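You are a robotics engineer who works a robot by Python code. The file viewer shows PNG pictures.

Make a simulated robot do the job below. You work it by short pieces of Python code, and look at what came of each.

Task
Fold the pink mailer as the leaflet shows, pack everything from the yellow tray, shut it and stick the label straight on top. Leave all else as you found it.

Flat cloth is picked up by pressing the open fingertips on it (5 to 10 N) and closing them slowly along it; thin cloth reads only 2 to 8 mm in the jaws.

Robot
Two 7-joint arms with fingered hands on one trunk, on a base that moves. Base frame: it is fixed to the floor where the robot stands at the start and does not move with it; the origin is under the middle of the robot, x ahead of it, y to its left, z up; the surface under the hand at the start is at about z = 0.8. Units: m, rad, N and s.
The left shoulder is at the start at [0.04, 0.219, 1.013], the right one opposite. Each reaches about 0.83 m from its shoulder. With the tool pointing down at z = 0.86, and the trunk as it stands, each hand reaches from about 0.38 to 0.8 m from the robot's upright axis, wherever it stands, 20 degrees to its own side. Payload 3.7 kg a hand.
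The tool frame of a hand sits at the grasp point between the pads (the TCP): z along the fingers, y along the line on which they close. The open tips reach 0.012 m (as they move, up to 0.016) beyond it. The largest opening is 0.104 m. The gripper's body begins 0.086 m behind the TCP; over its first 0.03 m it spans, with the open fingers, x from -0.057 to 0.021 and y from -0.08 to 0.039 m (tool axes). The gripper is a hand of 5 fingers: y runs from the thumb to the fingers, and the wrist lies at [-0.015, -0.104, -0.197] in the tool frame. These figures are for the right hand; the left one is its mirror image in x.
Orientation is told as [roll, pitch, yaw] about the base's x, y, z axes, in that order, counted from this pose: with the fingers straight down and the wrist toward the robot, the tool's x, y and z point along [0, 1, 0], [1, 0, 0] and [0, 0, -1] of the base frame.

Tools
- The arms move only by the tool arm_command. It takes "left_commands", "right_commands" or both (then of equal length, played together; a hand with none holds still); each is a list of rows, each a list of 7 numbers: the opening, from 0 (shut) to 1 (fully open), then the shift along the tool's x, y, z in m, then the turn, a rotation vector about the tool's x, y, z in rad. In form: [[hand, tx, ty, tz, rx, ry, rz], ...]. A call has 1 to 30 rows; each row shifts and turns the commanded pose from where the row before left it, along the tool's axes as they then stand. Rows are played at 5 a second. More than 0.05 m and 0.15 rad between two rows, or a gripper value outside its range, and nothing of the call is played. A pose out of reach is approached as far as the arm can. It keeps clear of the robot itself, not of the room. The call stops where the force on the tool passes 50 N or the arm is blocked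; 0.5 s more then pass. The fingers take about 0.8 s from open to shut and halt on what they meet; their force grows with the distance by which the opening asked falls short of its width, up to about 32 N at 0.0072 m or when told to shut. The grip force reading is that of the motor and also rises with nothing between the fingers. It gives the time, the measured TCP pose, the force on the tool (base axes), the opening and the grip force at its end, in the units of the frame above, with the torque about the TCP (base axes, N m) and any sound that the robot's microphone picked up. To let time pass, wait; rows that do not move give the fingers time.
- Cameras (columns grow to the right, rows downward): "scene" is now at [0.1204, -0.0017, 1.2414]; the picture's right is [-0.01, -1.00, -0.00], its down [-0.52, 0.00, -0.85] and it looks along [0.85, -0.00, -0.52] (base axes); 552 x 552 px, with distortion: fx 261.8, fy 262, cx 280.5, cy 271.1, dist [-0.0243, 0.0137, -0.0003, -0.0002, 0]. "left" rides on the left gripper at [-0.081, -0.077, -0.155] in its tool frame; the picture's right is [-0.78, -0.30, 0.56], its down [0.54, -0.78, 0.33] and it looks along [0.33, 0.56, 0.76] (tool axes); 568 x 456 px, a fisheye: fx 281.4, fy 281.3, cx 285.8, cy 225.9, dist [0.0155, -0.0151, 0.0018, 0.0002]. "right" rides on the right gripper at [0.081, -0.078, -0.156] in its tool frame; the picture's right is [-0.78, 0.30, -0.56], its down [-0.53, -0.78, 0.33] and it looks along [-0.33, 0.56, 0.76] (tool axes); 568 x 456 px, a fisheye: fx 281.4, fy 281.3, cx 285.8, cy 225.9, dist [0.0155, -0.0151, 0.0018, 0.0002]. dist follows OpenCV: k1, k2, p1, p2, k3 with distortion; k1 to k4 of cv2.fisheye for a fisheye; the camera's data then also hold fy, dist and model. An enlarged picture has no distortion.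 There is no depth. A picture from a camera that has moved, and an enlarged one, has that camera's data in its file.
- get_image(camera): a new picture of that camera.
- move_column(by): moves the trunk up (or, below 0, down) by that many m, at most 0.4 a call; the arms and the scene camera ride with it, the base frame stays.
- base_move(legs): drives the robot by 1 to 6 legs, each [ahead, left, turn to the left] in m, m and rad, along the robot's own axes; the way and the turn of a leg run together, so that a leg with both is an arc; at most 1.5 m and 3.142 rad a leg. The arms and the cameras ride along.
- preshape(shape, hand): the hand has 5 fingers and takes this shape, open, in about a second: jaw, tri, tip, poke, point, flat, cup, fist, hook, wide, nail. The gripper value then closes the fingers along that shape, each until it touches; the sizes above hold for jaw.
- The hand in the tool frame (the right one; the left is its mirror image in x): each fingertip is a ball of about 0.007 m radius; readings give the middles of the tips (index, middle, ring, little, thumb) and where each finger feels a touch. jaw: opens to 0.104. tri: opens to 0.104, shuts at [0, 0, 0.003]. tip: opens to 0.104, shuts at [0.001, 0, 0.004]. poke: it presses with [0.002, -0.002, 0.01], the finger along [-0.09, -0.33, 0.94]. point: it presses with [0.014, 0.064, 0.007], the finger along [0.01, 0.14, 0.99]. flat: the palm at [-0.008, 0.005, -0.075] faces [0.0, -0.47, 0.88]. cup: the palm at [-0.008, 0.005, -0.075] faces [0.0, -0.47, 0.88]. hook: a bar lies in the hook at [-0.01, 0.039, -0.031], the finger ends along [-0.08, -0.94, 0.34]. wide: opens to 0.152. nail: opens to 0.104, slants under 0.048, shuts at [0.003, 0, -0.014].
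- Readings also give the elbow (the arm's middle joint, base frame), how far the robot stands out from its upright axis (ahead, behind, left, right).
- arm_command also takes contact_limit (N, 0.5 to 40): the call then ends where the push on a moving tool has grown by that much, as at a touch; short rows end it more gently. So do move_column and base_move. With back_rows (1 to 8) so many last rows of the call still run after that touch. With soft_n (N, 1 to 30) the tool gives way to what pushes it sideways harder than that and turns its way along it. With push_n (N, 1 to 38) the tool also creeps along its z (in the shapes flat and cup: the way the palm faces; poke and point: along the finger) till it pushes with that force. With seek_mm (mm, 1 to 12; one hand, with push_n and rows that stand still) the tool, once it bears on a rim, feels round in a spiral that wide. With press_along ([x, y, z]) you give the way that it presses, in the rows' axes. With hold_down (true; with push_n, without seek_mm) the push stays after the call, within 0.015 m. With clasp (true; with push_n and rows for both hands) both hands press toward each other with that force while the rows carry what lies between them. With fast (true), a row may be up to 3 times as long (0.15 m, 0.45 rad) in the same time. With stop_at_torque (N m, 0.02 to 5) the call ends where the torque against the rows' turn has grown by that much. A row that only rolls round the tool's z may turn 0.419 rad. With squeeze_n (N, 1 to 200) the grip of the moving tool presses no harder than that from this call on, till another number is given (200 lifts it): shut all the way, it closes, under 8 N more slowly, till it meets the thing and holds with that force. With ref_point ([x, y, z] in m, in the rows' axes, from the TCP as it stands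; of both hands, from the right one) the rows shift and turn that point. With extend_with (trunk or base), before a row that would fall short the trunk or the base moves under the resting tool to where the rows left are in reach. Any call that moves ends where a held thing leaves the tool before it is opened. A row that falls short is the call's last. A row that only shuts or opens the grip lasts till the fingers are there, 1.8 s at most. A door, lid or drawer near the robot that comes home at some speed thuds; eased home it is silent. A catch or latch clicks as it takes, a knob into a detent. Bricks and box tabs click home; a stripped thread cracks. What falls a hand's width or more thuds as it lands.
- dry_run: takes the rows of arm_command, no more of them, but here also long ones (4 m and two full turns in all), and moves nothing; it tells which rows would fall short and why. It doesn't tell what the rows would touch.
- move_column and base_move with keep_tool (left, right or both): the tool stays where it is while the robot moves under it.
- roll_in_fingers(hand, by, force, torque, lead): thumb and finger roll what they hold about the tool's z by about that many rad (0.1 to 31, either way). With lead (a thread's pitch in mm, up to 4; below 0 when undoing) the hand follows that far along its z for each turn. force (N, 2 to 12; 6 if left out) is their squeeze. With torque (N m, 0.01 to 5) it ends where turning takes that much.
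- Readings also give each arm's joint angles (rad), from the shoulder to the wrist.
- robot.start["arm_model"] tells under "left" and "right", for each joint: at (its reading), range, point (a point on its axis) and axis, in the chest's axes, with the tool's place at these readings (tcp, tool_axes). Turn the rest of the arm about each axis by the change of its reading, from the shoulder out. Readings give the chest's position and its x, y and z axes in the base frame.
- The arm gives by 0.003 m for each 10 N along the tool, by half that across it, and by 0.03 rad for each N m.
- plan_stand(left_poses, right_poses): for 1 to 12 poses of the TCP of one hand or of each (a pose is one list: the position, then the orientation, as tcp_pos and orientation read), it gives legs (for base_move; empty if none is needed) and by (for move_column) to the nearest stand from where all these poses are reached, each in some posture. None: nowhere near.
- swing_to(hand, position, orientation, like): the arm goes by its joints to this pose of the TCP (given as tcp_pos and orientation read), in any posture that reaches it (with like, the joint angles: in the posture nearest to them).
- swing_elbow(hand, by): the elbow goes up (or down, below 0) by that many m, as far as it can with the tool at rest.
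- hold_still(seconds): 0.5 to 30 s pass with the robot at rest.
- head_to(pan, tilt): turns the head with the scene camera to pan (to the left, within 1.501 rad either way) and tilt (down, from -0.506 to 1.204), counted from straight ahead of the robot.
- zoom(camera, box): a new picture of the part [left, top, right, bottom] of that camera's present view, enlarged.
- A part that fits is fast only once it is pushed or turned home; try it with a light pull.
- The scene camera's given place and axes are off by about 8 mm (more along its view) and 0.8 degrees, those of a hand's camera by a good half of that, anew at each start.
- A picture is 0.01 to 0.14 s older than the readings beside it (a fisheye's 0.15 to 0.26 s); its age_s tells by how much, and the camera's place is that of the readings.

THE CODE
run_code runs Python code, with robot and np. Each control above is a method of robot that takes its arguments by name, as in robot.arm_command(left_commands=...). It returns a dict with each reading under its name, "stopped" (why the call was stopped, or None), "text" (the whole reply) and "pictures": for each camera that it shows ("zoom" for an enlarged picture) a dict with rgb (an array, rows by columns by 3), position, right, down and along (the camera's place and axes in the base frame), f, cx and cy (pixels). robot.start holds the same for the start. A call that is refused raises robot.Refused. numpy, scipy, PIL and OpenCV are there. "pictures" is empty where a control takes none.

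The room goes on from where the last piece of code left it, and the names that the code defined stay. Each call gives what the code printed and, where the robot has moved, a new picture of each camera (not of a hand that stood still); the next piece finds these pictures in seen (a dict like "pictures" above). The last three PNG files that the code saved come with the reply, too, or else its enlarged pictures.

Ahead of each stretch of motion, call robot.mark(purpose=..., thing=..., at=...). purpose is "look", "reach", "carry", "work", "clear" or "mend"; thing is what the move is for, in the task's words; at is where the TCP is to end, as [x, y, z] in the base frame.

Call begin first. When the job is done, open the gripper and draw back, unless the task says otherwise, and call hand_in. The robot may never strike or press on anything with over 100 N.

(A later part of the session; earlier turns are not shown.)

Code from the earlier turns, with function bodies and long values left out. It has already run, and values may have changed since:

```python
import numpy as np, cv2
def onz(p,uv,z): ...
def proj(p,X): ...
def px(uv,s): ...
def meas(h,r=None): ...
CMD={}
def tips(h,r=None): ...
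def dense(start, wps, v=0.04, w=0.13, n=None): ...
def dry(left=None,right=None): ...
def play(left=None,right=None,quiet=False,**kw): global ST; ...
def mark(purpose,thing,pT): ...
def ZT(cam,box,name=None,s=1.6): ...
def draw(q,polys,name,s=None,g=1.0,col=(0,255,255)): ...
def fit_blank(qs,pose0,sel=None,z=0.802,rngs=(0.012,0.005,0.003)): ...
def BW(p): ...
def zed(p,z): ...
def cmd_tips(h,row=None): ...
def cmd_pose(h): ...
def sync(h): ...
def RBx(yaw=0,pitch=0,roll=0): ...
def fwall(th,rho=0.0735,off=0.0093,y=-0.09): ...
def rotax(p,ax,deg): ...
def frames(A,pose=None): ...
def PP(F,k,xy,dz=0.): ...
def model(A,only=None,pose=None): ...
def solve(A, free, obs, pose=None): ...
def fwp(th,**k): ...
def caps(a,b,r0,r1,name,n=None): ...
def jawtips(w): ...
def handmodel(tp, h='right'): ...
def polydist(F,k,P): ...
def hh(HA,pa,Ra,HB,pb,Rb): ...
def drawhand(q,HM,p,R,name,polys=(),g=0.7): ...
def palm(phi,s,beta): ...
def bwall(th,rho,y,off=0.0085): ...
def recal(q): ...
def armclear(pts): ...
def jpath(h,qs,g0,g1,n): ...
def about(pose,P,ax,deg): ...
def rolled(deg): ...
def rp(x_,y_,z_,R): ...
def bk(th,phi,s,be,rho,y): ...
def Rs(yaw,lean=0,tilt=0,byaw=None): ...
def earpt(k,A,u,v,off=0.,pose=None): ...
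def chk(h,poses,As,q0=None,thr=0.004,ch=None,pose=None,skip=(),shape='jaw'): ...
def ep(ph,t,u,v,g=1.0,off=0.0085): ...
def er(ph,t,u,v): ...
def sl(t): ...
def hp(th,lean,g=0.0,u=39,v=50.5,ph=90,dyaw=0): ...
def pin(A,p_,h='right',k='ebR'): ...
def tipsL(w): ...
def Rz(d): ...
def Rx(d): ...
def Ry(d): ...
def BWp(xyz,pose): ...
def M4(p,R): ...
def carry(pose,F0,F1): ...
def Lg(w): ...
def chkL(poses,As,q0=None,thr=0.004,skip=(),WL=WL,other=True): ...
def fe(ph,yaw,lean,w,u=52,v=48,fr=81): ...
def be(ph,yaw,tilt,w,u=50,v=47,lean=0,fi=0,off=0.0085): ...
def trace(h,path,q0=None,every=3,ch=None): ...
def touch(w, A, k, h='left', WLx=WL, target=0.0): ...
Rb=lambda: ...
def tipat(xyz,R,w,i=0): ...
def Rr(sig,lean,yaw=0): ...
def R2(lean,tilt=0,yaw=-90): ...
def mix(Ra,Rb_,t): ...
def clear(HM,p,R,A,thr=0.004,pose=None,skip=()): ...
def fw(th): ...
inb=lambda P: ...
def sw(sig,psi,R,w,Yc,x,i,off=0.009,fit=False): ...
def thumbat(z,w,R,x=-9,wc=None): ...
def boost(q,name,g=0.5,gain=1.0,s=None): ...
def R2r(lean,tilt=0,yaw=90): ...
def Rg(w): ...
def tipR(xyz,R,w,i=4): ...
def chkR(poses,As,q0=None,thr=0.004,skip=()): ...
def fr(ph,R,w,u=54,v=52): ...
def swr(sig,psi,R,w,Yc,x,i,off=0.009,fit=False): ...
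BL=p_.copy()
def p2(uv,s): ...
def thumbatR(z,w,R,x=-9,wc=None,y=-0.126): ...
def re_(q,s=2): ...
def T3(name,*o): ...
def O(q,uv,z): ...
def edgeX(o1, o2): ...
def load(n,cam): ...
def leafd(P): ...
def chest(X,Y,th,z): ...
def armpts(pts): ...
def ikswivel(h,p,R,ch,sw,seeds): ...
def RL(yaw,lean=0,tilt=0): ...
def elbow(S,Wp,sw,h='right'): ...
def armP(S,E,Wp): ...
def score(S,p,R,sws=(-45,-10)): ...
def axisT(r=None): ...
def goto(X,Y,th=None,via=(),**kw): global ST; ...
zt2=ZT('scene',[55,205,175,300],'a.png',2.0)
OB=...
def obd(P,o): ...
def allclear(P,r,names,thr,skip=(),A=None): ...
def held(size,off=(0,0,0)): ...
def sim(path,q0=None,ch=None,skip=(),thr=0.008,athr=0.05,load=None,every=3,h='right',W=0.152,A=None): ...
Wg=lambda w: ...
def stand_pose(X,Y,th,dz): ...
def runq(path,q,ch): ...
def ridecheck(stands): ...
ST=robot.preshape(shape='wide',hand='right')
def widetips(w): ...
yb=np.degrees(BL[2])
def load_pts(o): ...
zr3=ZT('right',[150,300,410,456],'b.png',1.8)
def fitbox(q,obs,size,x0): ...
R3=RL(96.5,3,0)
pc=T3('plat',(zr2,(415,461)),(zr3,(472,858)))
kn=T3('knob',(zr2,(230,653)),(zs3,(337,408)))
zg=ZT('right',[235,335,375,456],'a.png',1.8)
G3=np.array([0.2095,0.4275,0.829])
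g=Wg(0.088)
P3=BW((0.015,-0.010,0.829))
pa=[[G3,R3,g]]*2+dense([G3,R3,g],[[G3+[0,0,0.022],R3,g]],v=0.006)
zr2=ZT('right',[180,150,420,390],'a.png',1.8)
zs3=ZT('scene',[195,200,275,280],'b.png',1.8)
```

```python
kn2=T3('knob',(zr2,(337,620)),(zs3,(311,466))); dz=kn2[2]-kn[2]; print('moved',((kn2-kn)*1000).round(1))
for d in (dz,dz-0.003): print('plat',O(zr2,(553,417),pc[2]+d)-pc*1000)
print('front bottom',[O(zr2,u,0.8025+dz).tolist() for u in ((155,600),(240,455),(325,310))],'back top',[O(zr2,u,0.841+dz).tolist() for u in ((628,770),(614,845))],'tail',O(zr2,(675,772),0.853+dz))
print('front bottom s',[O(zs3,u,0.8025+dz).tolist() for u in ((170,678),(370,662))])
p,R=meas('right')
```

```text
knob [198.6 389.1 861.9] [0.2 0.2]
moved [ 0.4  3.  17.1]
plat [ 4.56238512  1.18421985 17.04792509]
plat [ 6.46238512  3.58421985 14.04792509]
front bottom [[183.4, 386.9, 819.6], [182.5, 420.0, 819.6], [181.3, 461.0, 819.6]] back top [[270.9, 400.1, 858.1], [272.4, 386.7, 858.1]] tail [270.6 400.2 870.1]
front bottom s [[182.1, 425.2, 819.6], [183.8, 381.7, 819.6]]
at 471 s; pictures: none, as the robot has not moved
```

```python
for k in('speaker','platter','tonearm'): OB.pop(k,None)
OB['guide']=((0.3152,0.3605,0.805),0.5,(0.035,0.048,0.0025))
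LD=(held(np.array([0.0445,0.056,0.025]))@Rz(2).T+[0.2265,0.4305,0.8445]-p)@R
Rp=RL(98.1,3,0); P3=BW((0.009,-0.013,0.8325))
W2=[[np.array([0.20,0.415,0.885]),R3,g,0.025],[np.array([0.135,0.33,0.925]),R3,g,0.035],[np.array([0.066,0.20,0.942]),R3,g,0.035],[P3+[-0.016,0.06,0.11],Rp,g,0.035],[P3+[-0.002,0.003,0.088],Rp,g,0.025],[P3+[0,0,0.026],Rp,g,0.02]]
pa=dense(CMD['right'],W2); print(len(pa))
q=sim(pa+[[P3,Rp,Wg(0.135)]],every=5,thr=0.012,athr=0.04,load=LD,skip=('base','table')); t=dry(right=pa); print(t)
```

```text
21
0 [204 421 875] [ 1.31  1.09 -0.96  1.07  1.73 -1.38 -0.87] e0 [  12  124 1000]   
5 [113 299 931] [ 1.25  1.61 -0.94  1.65  1.99 -1.35 -0.72] e0 [ -46  -22 1040]   
10 [ 66 140 942] [ 1.37  2.08 -1.12  1.76  2.26 -1.44 -1.05] e0 [-158 -114 1067]   
15 [ 70 -25 940] [ 1.42  2.2  -1.21  1.35  2.27 -1.77 -1.5 ] e0 [-195 -130 1064]   
17 [ 81 -61 918] [ 1.43  2.17 -1.27  1.19  2.24 -1.81 -1.64] e0 [-185 -127 1058]   {'back': 'load 11', 'lid': 'load 11'}
18 [ 82 -62 903] [ 1.46  2.17 -1.33  1.2   2.23 -1.78 -1.66] e0 [-186 -128 1054]  {'tuck': 'fore 39'} {'back': 'load 8'}
19 [ 83 -63 882] [ 1.49  2.18 -1.4   1.2   2.23 -1.74 -1.69] e0 [-187 -129 1047]  {'tuck': 'fore 36'} {'back': 'load 6', 'lid': 'load 11'}
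20 [ 83 -63 859] [ 1.52  2.18 -1.48  1.21  2.22 -1.69 -1.73] e0 [-188 -130 1040]  {'lid': 'fore 35', 'tuck': 'fore 33', 'wR': 'fore 37'} {'back': 'load 4', 'lid': 'load 10', 'usb': 'load 10'}
21 [ 83 -63 832] [ 1.56  2.18 -1.57  1.22  2.22 -1.64 -1.76] e0 [-189 -130 1031]  {'lid': 'fore 29', 'tuck': 'fore 30', 'wR': 'fore 29'} {'back': 'load 2', 'stick': 'load 7', 'usb': 'load 6'}
every row is in reach
right fingertips at the last pose, as now bent (base frame): [[0.704, -0.128, 0.859], [0.722, -0.134, 0.858], [0.739, -0.134, 0.863], [0.751, -0.144, 0.881], [0.688, -0.251, 0.858]]
at 471 s; pictures: scene
```

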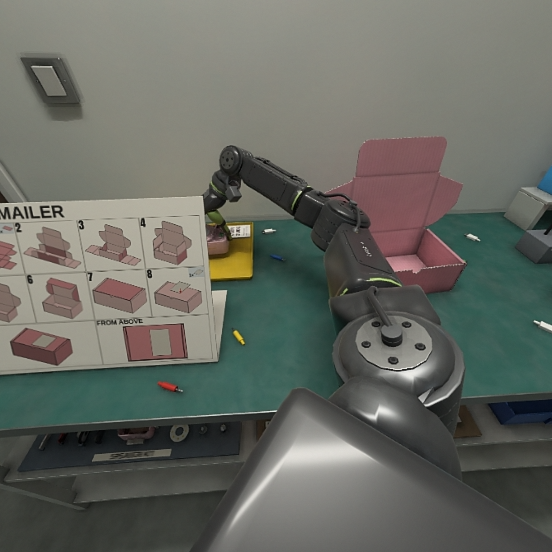

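```python
W2[-1][0]=P3+[-0.0015,0,0.028]; W2[-2][0]=P3+[-0.004,0.003,0.088]
pa=dense(CMD['right'],W2)
mark('carry','speaker',P3); play(right=pa)
zr2=ZT('right',[150,130,430,410],'a.png',1.8)
zs4=ZT('scene',[330,190,470,330],'b.png',1.9)
```

```text
t 476.3 stopped None
right pos [ 83.9 -63.8 858.2] ypr [98.1  0.1 -2.9] F [-0.2  0.3 -1.4] Tq [0.   0.02 0.03] w 0.1122 ff 26.0 elb [-192. -129. 1041.] q [1.536, 2.182, -1.478, 1.22, 2.211, -1.7, -1.716]
  | right_touch: [[0.0056, 0.0572, -0.0167], [-0.01, 0.0625, -0.0161], [-0.0274, 0.0592, -0.0132], -, [0.0012, -0.0551, -0.0112]]
  | right joints allow a turn about the tool's z of: [1.222, -1.396]
at 476 s; pictures: scene, right, a.png, b.png
```

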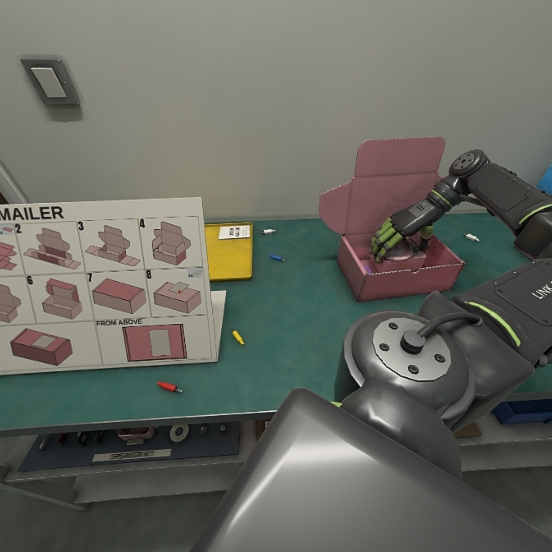

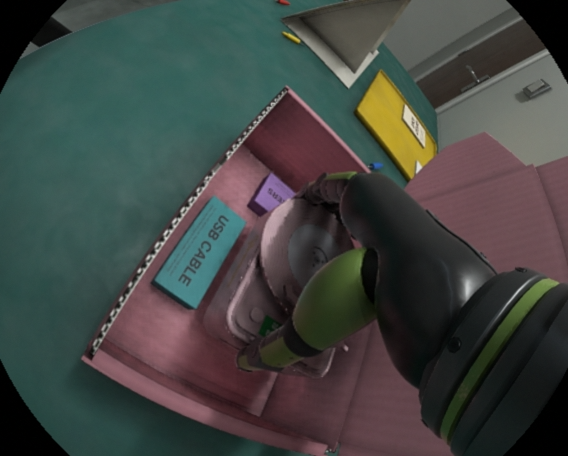

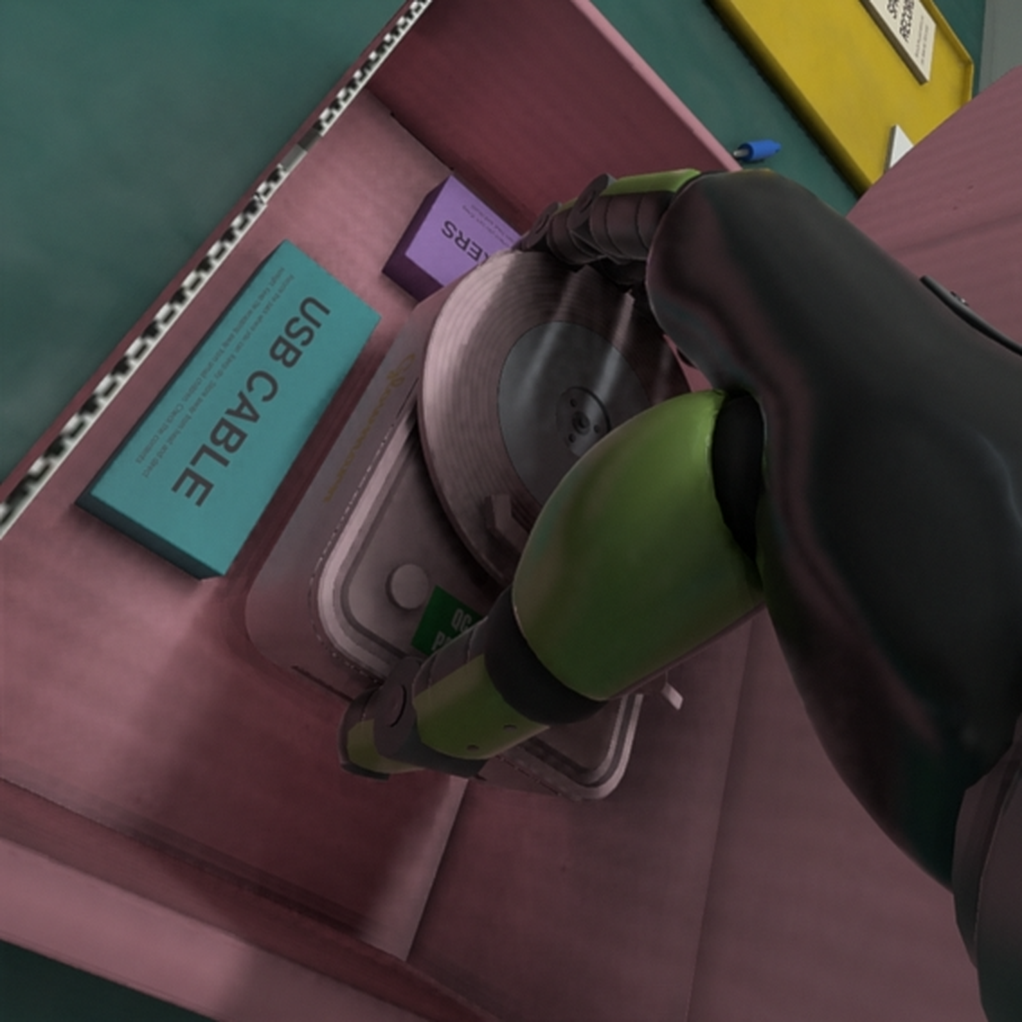

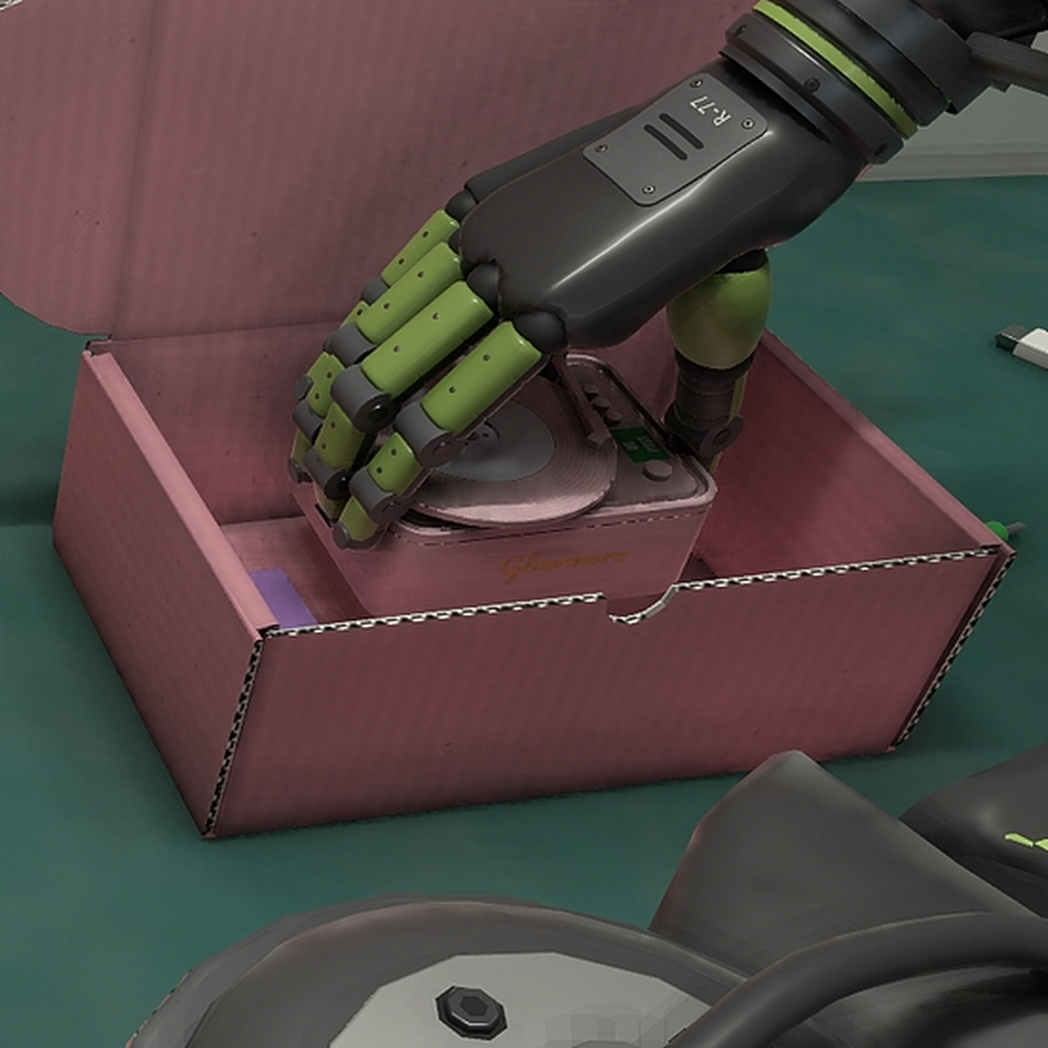

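```python
def toB(P): 
    P=np.asarray(P,float); return (((P-[BL[0],BL[1],0])@Rz(np.degrees(BL[2])))*1000).round(1)
def OBx(q,uv,z): return toB(onz(q,px(uv,q['s']),z)).tolist()
print('usb',[OBx(zr2,u,0.8195) for u in ((286,239),(380,317),(224,573),(90,491))])
print('stickers',[OBx(zr2,u,0.8155) for u in ((452,175),(406,252))])
kn3=T3('knob',(zr2,(409,585)),(zs4,(657,469))); dz=kn3[2]-kn[2]; print(toB(kn3),dz)
print('front bottom',[OBx(zr2,u,0.8025+dz) for u in ((262,570),(335,440),(400,335))],'back top',[OBx(zr2,u,0.841+dz) for u in ((640,700),(628,770))])
print('floor back right',OBx(zr2,(407,960),0.802),OBx(zr2,(468,780),0.802),'floor left',OBx(zr2,(372,92),0.802),OBx(zr2,(452,172),0.802))
```

```text
usb [[-56.8, 27.7, 819.5], [-21.7, 27.0, 819.5], [-22.1, -56.4, 819.5], [-57.7, -56.4, 819.5]]
stickers [[-24.8, 94.5, 815.5], [-24.4, 55.2, 815.5]]
knob [  75.2 -102.2  869.1] [0.1 0.1]
[ -1.4 -51.2 869.1] 0.02427806207608396
front bottom [[-16.7, -53.1, 826.8], [-17.1, -16.2, 826.8], [-15.9, 21.8, 826.8]] back top [[70.4, -42.0, 865.3], [71.9, -57.4, 865.3]]
floor back right [76.0, -108.5, 802.0] [75.4, -65.7, 802.0] floor left [-62.3, 111.3, 802.0] [-22.0, 108.9, 802.0]
at 476 s; pictures: none, as the robot has not moved
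```

```python
OB['speaker']=(tuple(BW((0.0255,-0.009,0.8215))),yb,(0.044,0.055,0.0195)); OB['platter']=(tuple(BW((0.022,0.008,0.846))),yb,(0.042,0.0465,0.003)); OB['tonearm']=(tuple(BW((0.047,-0.034,0.851))),yb,(0.03,0.008,0.006))
OB['record']=((0.2585,0.5555,0.8055),0,(0.05,0.05,0.003))
P3b=np.array([CMD['right'][0][0],CMD['right'][0][1],0.8335])
down=dense(CMD['right'],[[P3b+[0,0,0.006],Rp,g,0.012],[P3b,Rp,g,0.004]]); rel=[[P3b,Rp,Wg(0.115)],[P3b,Rp,Wg(0.128)],[P3b,Rp,Wg(0.138)]]
for ln in (15,22,28):
    R4=RL(90,ln,0); w4=0.118; tp=widetips(w4)
    G4=np.array([0.2565,0.6125,0.8105])-R4@tp[0]
    W3=[[P3b+[-0.001,0.001,0.055],Rp,Wg(0.138),0.03],[P3b+[-0.015,0.06,0.10],RL(96,5),Wg(0.13)],[np.array([0.085,0.22,0.935]),RL(92,10),Wg(0.12)],[np.array([0.19,0.40,0.895]),RL(90,ln-4),Wg(w4)],[G4+[-0.005,-0.02,0.045],R4,Wg(w4)],[G4+[0,0,0.018],R4,Wg(w4),0.02]]
    pa=dense(rel[-1],W3); print('lean',ln,len(pa),G4.round(4))
    q=sim(down+rel+pa+[[G4,R4,Wg(w4)]],every=100,thr=0.012,athr=0.05,skip=('base','table','usb','speaker','platter','back','stick'))
```

```text
lean 15 21 [0.2629 0.5463 0.8103]
0 [ 82 -63 849] [ 1.55  2.18 -1.51  1.23  2.21 -1.68 -1.73] e0 [-190 -132 1034]  {'lid': 'fore 34', 'tuck': 'fore 33', 'wR': 'fore 34'} 
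1 [ 82 -63 840] [ 1.56  2.18 -1.54  1.23  2.21 -1.66 -1.74] e0 [-190 -132 1031]  {'lid': 'fore 32', 'tuck': 'fore 32', 'wR': 'fore 32'} 
2 [ 82 -63 836] [ 1.57  2.18 -1.56  1.23  2.21 -1.65 -1.75] e0 [-190 -132 1030]  {'lid': 'fore 31', 'tuck': 'fore 32', 'wR': 'fore 31'} 
3 [ 82 -63 834] [ 1.57  2.19 -1.56  1.23  2.21 -1.65 -1.75] e0 [-190 -132 1029]  {'lid': 'fore 31', 'tuck': 'fore 32', 'wR': 'fore 30'} 
4 [ 82 -63 834] [ 1.57  2.19 -1.56  1.23  2.21 -1.65 -1.75] e0 [-190 -132 1029]  {'lid': 'fore 31', 'tuck': 'fore 32', 'wR': 'fore 30'} 
5 [ 82 -63 834] [ 1.57  2.19 -1.56  1.23  2.21 -1.65 -1.75] e0 [-190 -132 1029]  {'lid': 'fore 31', 'tuck': 'fore 32', 'wR': 'fore 30'} 
6 [ 82 -63 834] [ 1.57  2.19 -1.56  1.23  2.21 -1.65 -1.75] e0 [-190 -132 1029] {'iwR': 'thumb3 11'} {'lid': 'fore 31', 'tuck': 'fore 32', 'wR': 'fore 30'} 
7 [ 81 -63 864] [ 1.53  2.18 -1.46  1.22  2.21 -1.71 -1.71] e0 [-190 -132 1038] {'iwR': 'thumb3 12'} {'lid': 'fore 39', 'tuck': 'fore 35', 'wR': 'fore 41'} 
8 [ 81 -62 891] [ 1.49  2.18 -1.37  1.22  2.22 -1.75 -1.67] e0 [-189 -131 1047]  {'tuck': 'fore 40'} 
27 [263 546 828] [ 1.43  0.68 -1.13  0.58  1.56 -1.06 -0.97] e0 [   3  253 1002] {'rimL': 'index3 11'} {'leaf': 'fore 46'} 
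28 [263 546 810] [ 1.39  0.68 -1.13  0.58  1.57 -1.03 -0.98] e0 [  2 253 993] {'rimL': 'middle3 1', 'record': 'index3 0'} {'leaf': 'fore 49'} 
lean 22 21 [0.2628 0.5463 0.8111]
0 [ 82 -63 849] [ 1.55  2.18 -1.51  1.23  2.21 -1.68 -1.73] e0 [-190 -132 1034]  {'lid': 'fore 34', 'tuck': 'fore 33', 'wR': 'fore 34'} 
1 [ 82 -63 840] [ 1.56  2.18 -1.54  1.23  2.21 -1.66 -1.74] e0 [-190 -132 1031]  {'lid': 'fore 32', 'tuck': 'fore 32', 'wR': 'fore 32'} 
2 [ 82 -63 836] [ 1.57  2.18 -1.56  1.23  2.21 -1.65 -1.75] e0 [-190 -132 1030]  {'lid': 'fore 31', 'tuck': 'fore 32', 'wR': 'fore 31'} 
3 [ 82 -63 834] [ 1.57  2.19 -1.56  1.23  2.21 -1.65 -1.75] e0 [-190 -132 1029]  {'lid': 'fore 31', 'tuck': 'fore 32', 'wR': 'fore 30'} 
4 [ 82 -63 834] [ 1.57  2.19 -1.56  1.23  2.21 -1.65 -1.75] e0 [-190 -132 1029]  {'lid': 'fore 31', 'tuck': 'fore 32', 'wR': 'fore 30'} 
5 [ 82 -63 834] [ 1.57  2.19 -1.56  1.23  2.21 -1.65 -1.75] e0 [-190 -132 1029]  {'lid': 'fore 31', 'tuck': 'fore 32', 'wR': 'fore 30'} 
6 [ 82 -63 834] [ 1.57  2.19 -1.56  1.23  2.21 -1.65 -1.75] e0 [-190 -132 1029] {'iwR': 'thumb3 11'} {'lid': 'fore 31', 'tuck': 'fore 32', 'wR': 'fore 30'} 
7 [ 81 -63 864] [ 1.53  2.18 -1.46  1.22  2.21 -1.71 -1.71] e0 [-190 -132 1038] {'iwR': 'thumb3 12'} {'lid': 'fore 39', 'tuck': 'fore 35', 'wR': 'fore 41'} 
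8 [ 81 -62 891] [ 1.49  2.18 -1.37  1.22  2.22 -1.75 -1.67] e0 [-189 -131 1047]  {'tuck': 'fore 40'} 
27 [263 546 829] [ 1.37  0.78 -1.15  0.82  1.44 -0.96 -0.84] e0 [  9 223 992] {'rimL': 'index3 11'}  
28 [263 546 811] [ 1.34  0.77 -1.15  0.82  1.44 -0.93 -0.85] e0 [  8 223 984] {'rimL': 'index3 1', 'record': 'index3 0'}  
lean 28 21 [0.2627 0.5463 0.8117]
0 [ 82 -63 849] [ 1.55  2.18 -1.51  1.23  2.21 -1.68 -1.73] e0 [-190 -132 1034]  {'lid': 'fore 34', 'tuck': 'fore 33', 'wR': 'fore 34'} 
1 [ 82 -63 840] [ 1.56  2.18 -1.54  1.23  2.21 -1.66 -1.74] e0 [-190 -132 1031]  {'lid': 'fore 32', 'tuck': 'fore 32', 'wR': 'fore 32'} 
2 [ 82 -63 836] [ 1.57  2.18 -1.56  1.23  2.21 -1.65 -1.75] e0 [-190 -132 1030]  {'lid': 'fore 31', 'tuck': 'fore 32', 'wR': 'fore 31'} 
3 [ 82 -63 834] [ 1.57  2.19 -1.56  1.23  2.21 -1.65 -1.75] e0 [-190 -132 1029]  {'lid': 'fore 31', 'tuck': 'fore 32', 'wR': 'fore 30'} 
4 [ 82 -63 834] [ 1.57  2.19 -1.56  1.23  2.21 -1.65 -1.75] e0 [-190 -132 1029]  {'lid': 'fore 31', 'tuck': 'fore 32', 'wR': 'fore 30'} 
5 [ 82 -63 834] [ 1.57  2.19 -1.56  1.23  2.21 -1.65 -1.75] e0 [-190 -132 1029]  {'lid': 'fore 31', 'tuck': 'fore 32', 'wR': 'fore 30'} 
6 [ 82 -63 834] [ 1.57  2.19 -1.56  1.23  2.21 -1.65 -1.75] e0 [-190 -132 1029] {'iwR': 'thumb3 11'} {'lid': 'fore 31', 'tuck': 'fore 32', 'wR': 'fore 30'} 
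7 [ 81 -63 864] [ 1.53  2.18 -1.46  1.22  2.21 -1.71 -1.71] e0 [-190 -132 1038] {'iwR': 'thumb3 12'} {'lid': 'fore 39', 'tuck': 'fore 35', 'wR': 'fore 41'} 
8 [ 81 -62 891] [ 1.49  2.18 -1.37  1.22  2.22 -1.75 -1.67] e0 [-189 -131 1047]  {'tuck': 'fore 40'} 
27 [263 546 830] [ 1.34  0.83 -1.17  0.97  1.32 -0.89 -0.74] e0 [ 11 206 986] {'rimL': 'index3 11'}  
28 [263 546 812] [ 1.31  0.83 -1.17  0.96  1.32 -0.85 -0.74] e0 [  9 206 978] {'rimL': 'index3 1', 'record': 'index3 0'}
at 476 s; pictures: none, as the robot has not moved
```

```python
ln=18; R4=RL(90,ln,0); w4=0.118; tp=widetips(w4); G4=np.array([0.2555,0.6125,0.8105])-R4@tp[0]
W3=[[P3b+[-0.001,0.001,0.055],Rp,Wg(0.138),0.03],[P3b+[-0.015,0.06,0.10],RL(96,5),Wg(0.13)],[np.array([0.085,0.22,0.935]),RL(92,10),Wg(0.12)],[np.array([0.19,0.40,0.895]),RL(90,ln-2),Wg(w4)],[G4+[-0.005,-0.02,0.045],R4,Wg(w4)],[G4+[0,0,0.018],R4,Wg(w4),0.02]]
pa=dense(rel[-1],W3)
t=dry(right=down+rel+pa); print(t[:60]); assert t.startswith('every row')
mark('carry','speaker',P3b); play(right=down); 
assert not ST['stopped'] and abs(ST['right_force'][2])<8
play(right=rel)
assert not ST['stopped']
mark('reach','spare record',G4); play(right=pa); print(ST['right_fingertips']); print((tips('right')*1000).round(1))
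zr2=ZT('right',[190,130,430,370],'a.png',1.8)
zs4=ZT('scene',[330,190,470,330],'b.png',1.8)
```

```text
every row is in reach
right fingertips at the last pose, as 
t 477.4 stopped None
right pos [ 83.4 -64.1 833. ] ypr [98. -0. -3.] F [ 0.4  0.3 -0.4] Tq [ 0.15  0.07 -0.02] w 0.1123 ff 25.9 elb [-191. -131. 1028.] q [1.578, 2.182, -1.566, 1.218, 2.206, -1.653, -1.752]
  | right_touch: [[0.0053, 0.057, -0.0173], [-0.0115, 0.062, -0.0157], [-0.0278, 0.0599, -0.0126], -, [0.0011, -0.0553, -0.0104]]
  | right joints allow a turn about the tool's z of: [2.269, -1.396]
t 479.1 stopped None
right pos [ 83.5 -64.5 833.1] ypr [98.   0.1 -3. ] F [-0.1 -0.1  0.2] Tq [-0.01 -0.03  0.  ] w 0.1394 ff 0.0 elb [-190. -129. 1027.] q [1.58, 2.185, -1.569, 1.223, 2.204, -1.649, -1.752]
  | left_mean force: [0.13, 0.06, 0.04]
  | right_mean force: [-0.02, -0.25, 0.15]
  | right joints allow a turn about the tool's z of: [2.269, -1.396]
t 483.8 stopped None
right pos [261.7 548.1 827.2] ypr [ 89.9   0.3 -17.9] F [ 0.2 -0.2 -0.6] Tq [-0.02 -0.03  0.  ] w 0.1194 ff 0.1 elb [  6. 239. 991.] q [1.375, 0.73, -1.059, 0.723, 1.442, -1.045, -0.892]
  | right joints allow a turn about the tool's z of: [2.269, -0.175]
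[[0.0055, 0.0648, -0.0015], [-0.0112, 0.0661, -0.0005], [-0.0269, 0.0659, -0.0038], [-0.0437, 0.0644, -0.0234], [-0.0001, -0.0667, -0.0023]]
[[256.2 612.9 826.6]
 [272.4 614.2 830.8]
 [286.3 614.  838.8]
 [296.2 612.6 862.6]
 [261.  481.4 829.8]]
at 484 s; pictures: scene, right, a.png, b.png
```

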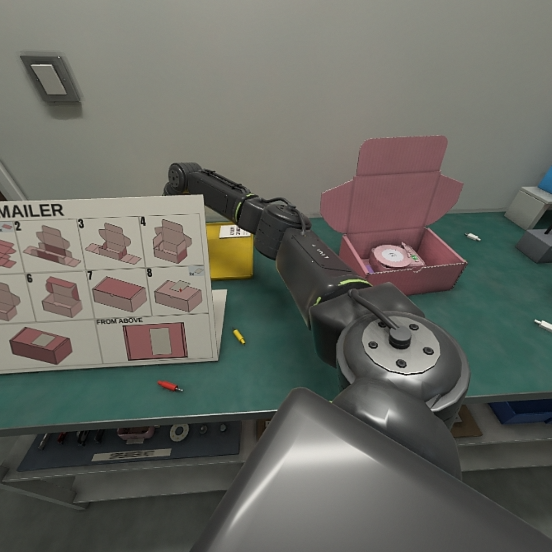

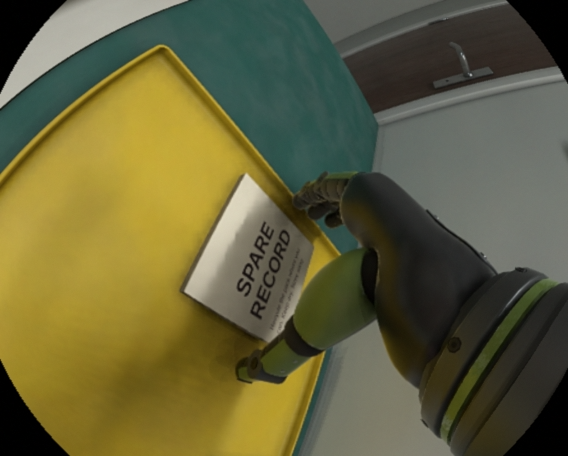

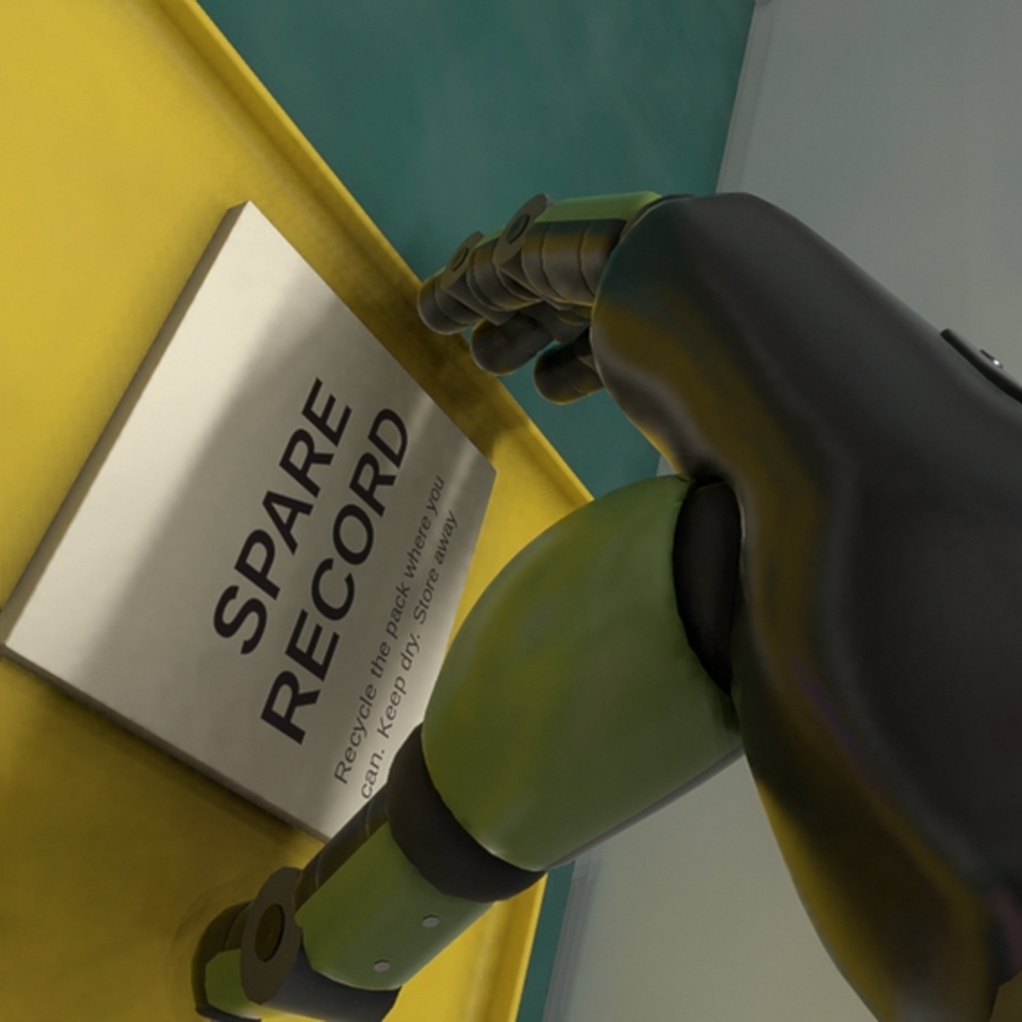

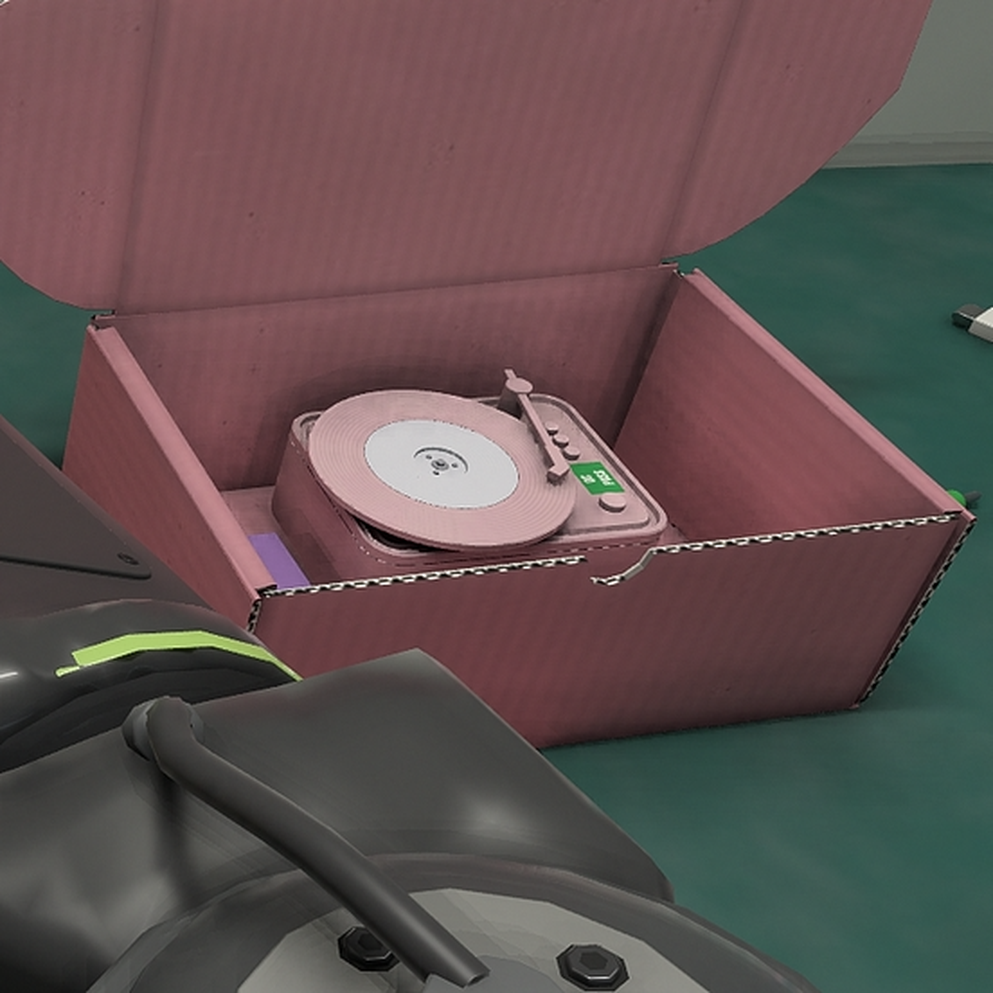

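```python
print('top',[O(zr2,u,0.8085).tolist() for u in ((247,201),(496,470),(3,643),(330,840))],'bottom',O(zr2,(228,210),0.8025))
T3('far left',(zr2,(496,470)),(zt2,(322,355)))
print('rim inner foot',[O(zr2,u,0.8025).tolist() for u in ((170,55),(290,195),(520,460))],'rim top outer',[O(zr2,u,0.8125).tolist() for u in ((197,0),(330,168),(590,497))],'rim top inner',[O(zr2,u,0.8125).tolist() for u in ((178,5),(320,178),(570,495))])
print('index tip seen',proj(zr2,tips('right')[0])*1.8, proj(zr2,tips('right')[4])*1.8)
zr3=ZT('right',[235,160,335,260],'a.png',1.8)
```

```text
top [[208.9, 604.3, 808.5], [307.6, 606.2, 808.5], [209.7, 506.6, 808.5], [291.5, 506.9, 808.5]] bottom [209.2 604.2 802.5]
far left [294.7 596.5 818.6] [0.6 0.6]
rim inner foot [[181.4, 621.0, 802.5], [220.3, 620.8, 802.5], [323.4, 621.3, 802.5]] rim top outer [[176.5, 626.5, 812.5], [220.3, 625.6, 812.5], [345.9, 622.9, 812.5]] rim top inner [[174.2, 621.4, 812.5], [219.2, 621.1, 812.5], [336.2, 617.1, 812.5]]
index tip seen [453.37002587 305.54499898] [254.86487555 955.96863955]
at 484 s; pictures: a.png
```

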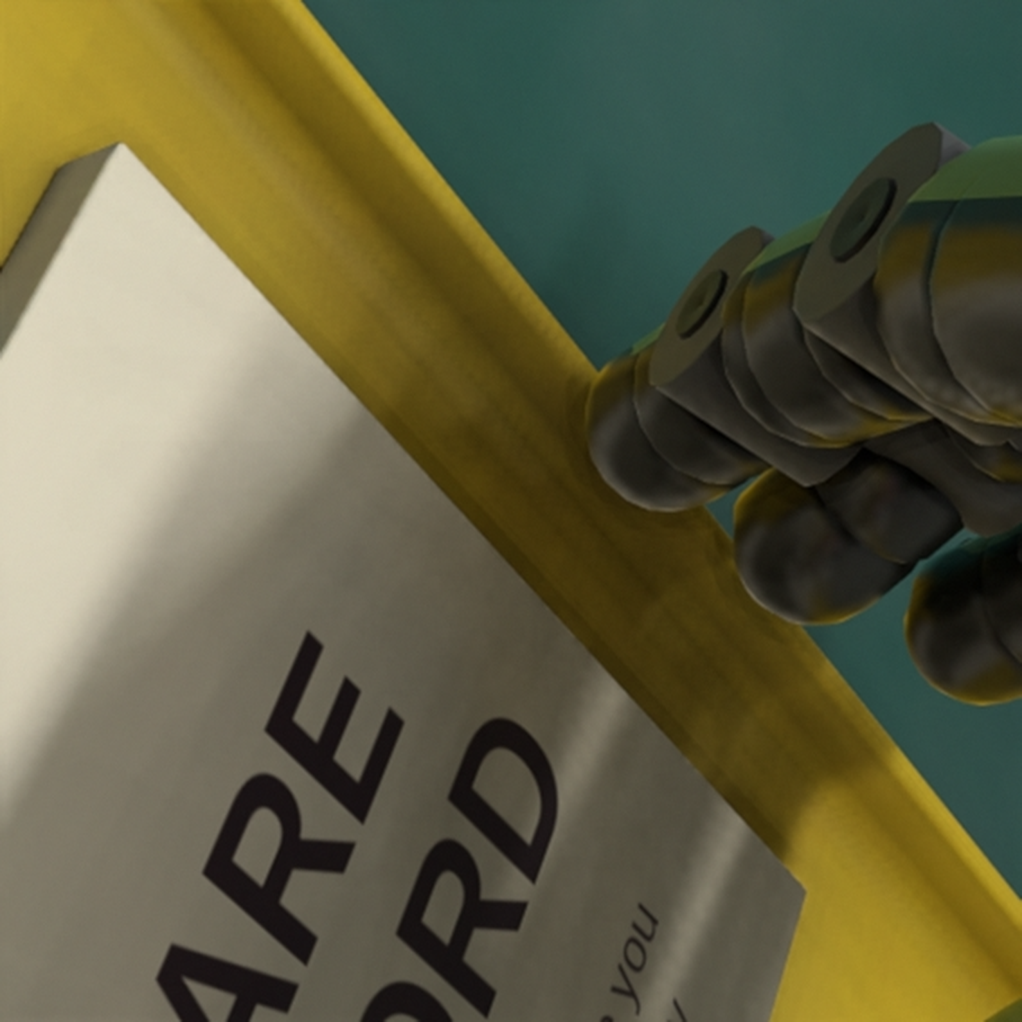

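```python
R4=RL(90.5,17,1.0)
def idx(w): return np.array([0.0058,np.interp(w,[0.08,0.104,0.119,0.14],[0.047,0.0582,0.0648,0.0784]),np.interp(w,[0.08,0.104,0.119,0.14],[0.004,0.0032,-0.0015,-0.0091])])
def atidx(P,w,R,wc=None): return [np.array(P)-R@idx(w),R,Wg(w if wc is None else wc)]
off=CMD['right'][0]-meas('right')[0]; print(off*1000)
a=atidx((0.2555,0.6130,0.8110),0.119,R4,0.118); a[0]=a[0]+off*[0.5,1,1]
pa=dense(CMD['right'],[a],v=0.005)
play(right=pa,contact_limit=3); print((tips('right')*1000).round(1))
```

```text
[ 0.12717394 -1.83900045  1.44560466]
t 485.5 stopped None
right pos [263.  544.5 812.4] ypr [ 90.4  -0.8 -17. ] F [0.2 0.4 0.1] Tq [-0.02 -0.01  0.01] w 0.1192 ff 0.2 elb [  5. 240. 983.] q [1.34, 0.73, -1.033, 0.698, 1.473, -1.025, -0.937]
  | right joints allow a turn about the tool's z of: [2.269, -0.175]
[[256.8 609.3 813.1]
 [273.1 610.6 817.1]
 [287.1 610.4 824.8]
 [297.5 608.7 848.4]
 [263.  477.8 813.7]]
at 486 s; pictures: scene, right
```

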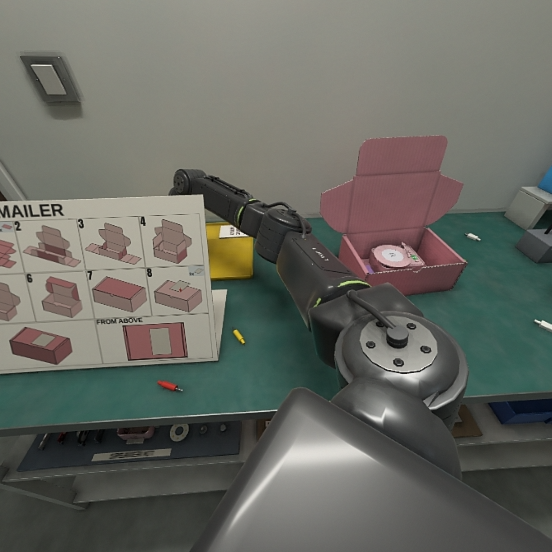

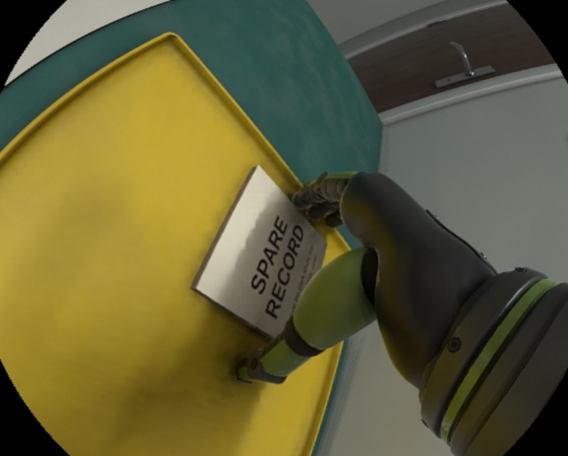

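```python
W=[atidx((0.2555,0.6125,0.8100),0.119,R4,0.118)]
pa=dense(CMD['right'],W,v=0.003)
cl_=[atidx((0.2555,0.6120,0.8100),0.110,R4),atidx((0.2555,0.6110,0.8100),0.102,R4),atidx((0.2555,0.6100,0.8100),0.097,R4,0.094),atidx((0.2555,0.6100,0.8100),0.097,R4,0.088)]
play(right=pa+cl_+[cl_[-1]]*2,squeeze_n=12); print(ST['right_fingertips']); print((tips('right')*1000).round(1))
zr2=ZT('right',[170,140,410,380],'a.png',1.8)
```

```text
t 487.3 stopped None
right pos [261.  552.4 814.9] ypr [ 90.3  -0.8 -16.9] F [ 0.2 -1.1  2.8] Tq [ 0.   -0.04 -0.01] w 0.0927 ff 12.2 elb [  2. 245. 982.] q [1.354, 0.703, -1.035, 0.674, 1.464, -1.026, -0.935]
  | left_mean force: [-0.17, -0.06, -0.24]
  | right_mean force: [0.46, -0.44, 2.65]
  | right_touch: [[0.0059, 0.0503, 0.0036], [-0.0102, 0.049, 0.0064], -, -, [-0.0002, -0.0478, 0.0031]]
  | right joints allow a turn about the tool's z of: [2.269, -0.175]
[[0.0057, 0.0534, 0.0042], [-0.0108, 0.0537, 0.0041], [-0.0273, 0.0488, 0.0009], [-0.0423, 0.0498, -0.0153], [0.0003, -0.0542, 0.0031]]
[[256.5 605.8 810. ]
 [272.2 606.2 814.9]
 [287.1 601.2 822.7]
 [296.8 602.  842.5]
 [262.  498.2 811.1]]
at 487 s; pictures: scene, right, a.png
```

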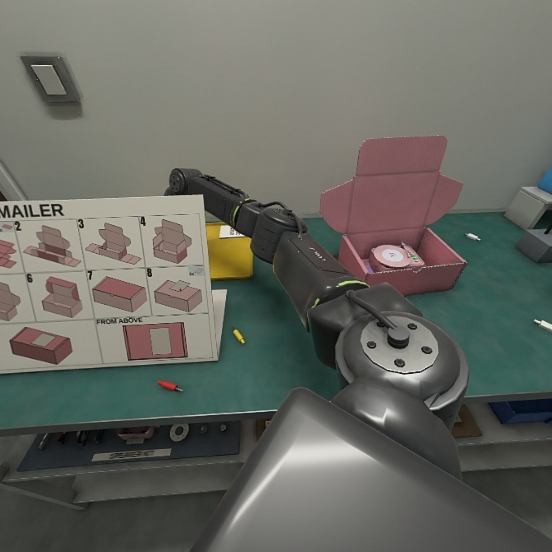

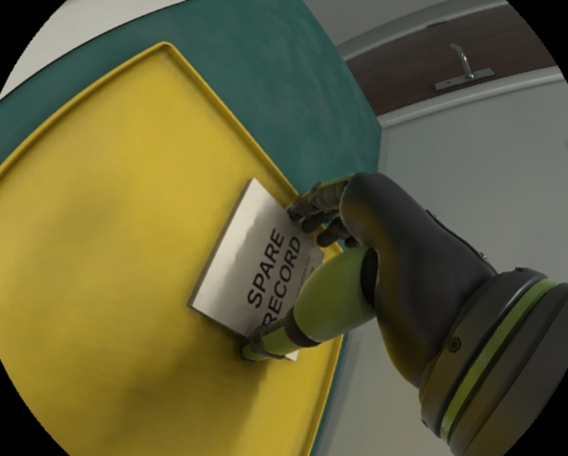

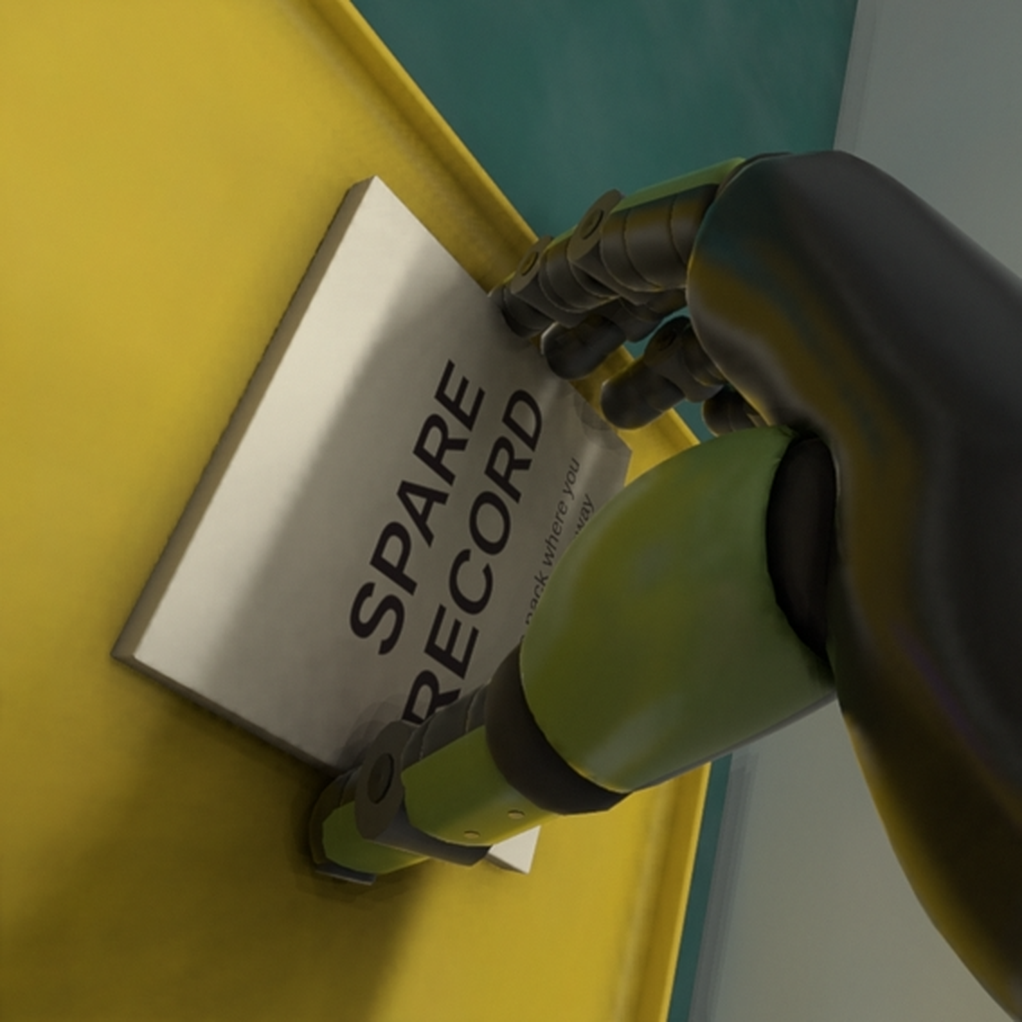

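```python
g=Wg(0.088); c=CMD['right']
mark('carry','spare record',BW((0.02,0,0.865)))
pa=dense(c,[[c[0]+[0,-0.002,0.008],R4,g,0.005],[c[0]+[-0.003,-0.012,0.028],R4,g,0.012]])
play(right=pa); print(ST['right_fingertips']); print((tips('right')*1000).round(1))
zr2=ZT('right',[170,140,410,380],'a.png',1.8)
```

```text
t 488.7 stopped None
right pos [257.9 541.2 842.1] ypr [ 90.8  -0.8 -17.1] F [ 0.8 -0.9 -0.1] Tq [-0.04 -0.01  0.02] w 0.0906 ff 12.0 elb [  9. 232. 989.] q [1.379, 0.757, -1.026, 0.759, 1.454, -1.082, -0.895]
  | right_touch: [[0.0063, 0.0491, 0.0026], [-0.0081, 0.0488, 0.0088], -, -, [0.0007, -0.0475, 0.0043]]
  | right joints allow a turn about the tool's z of: [2.443, -0.175]
[[0.0054, 0.0528, 0.0026], [-0.0112, 0.0513, 0.0045], [-0.0274, 0.0482, 0.0011], [-0.0431, 0.0482, -0.0148], [0.0014, -0.053, 0.0025]]
[[252.7 594.  838.8]
 [269.2 592.7 841.8]
 [283.7 589.7 849.8]
 [294.1 589.6 869.6]
 [258.1 488.3 838.6]]
at 489 s; pictures: scene, right, a.png
```

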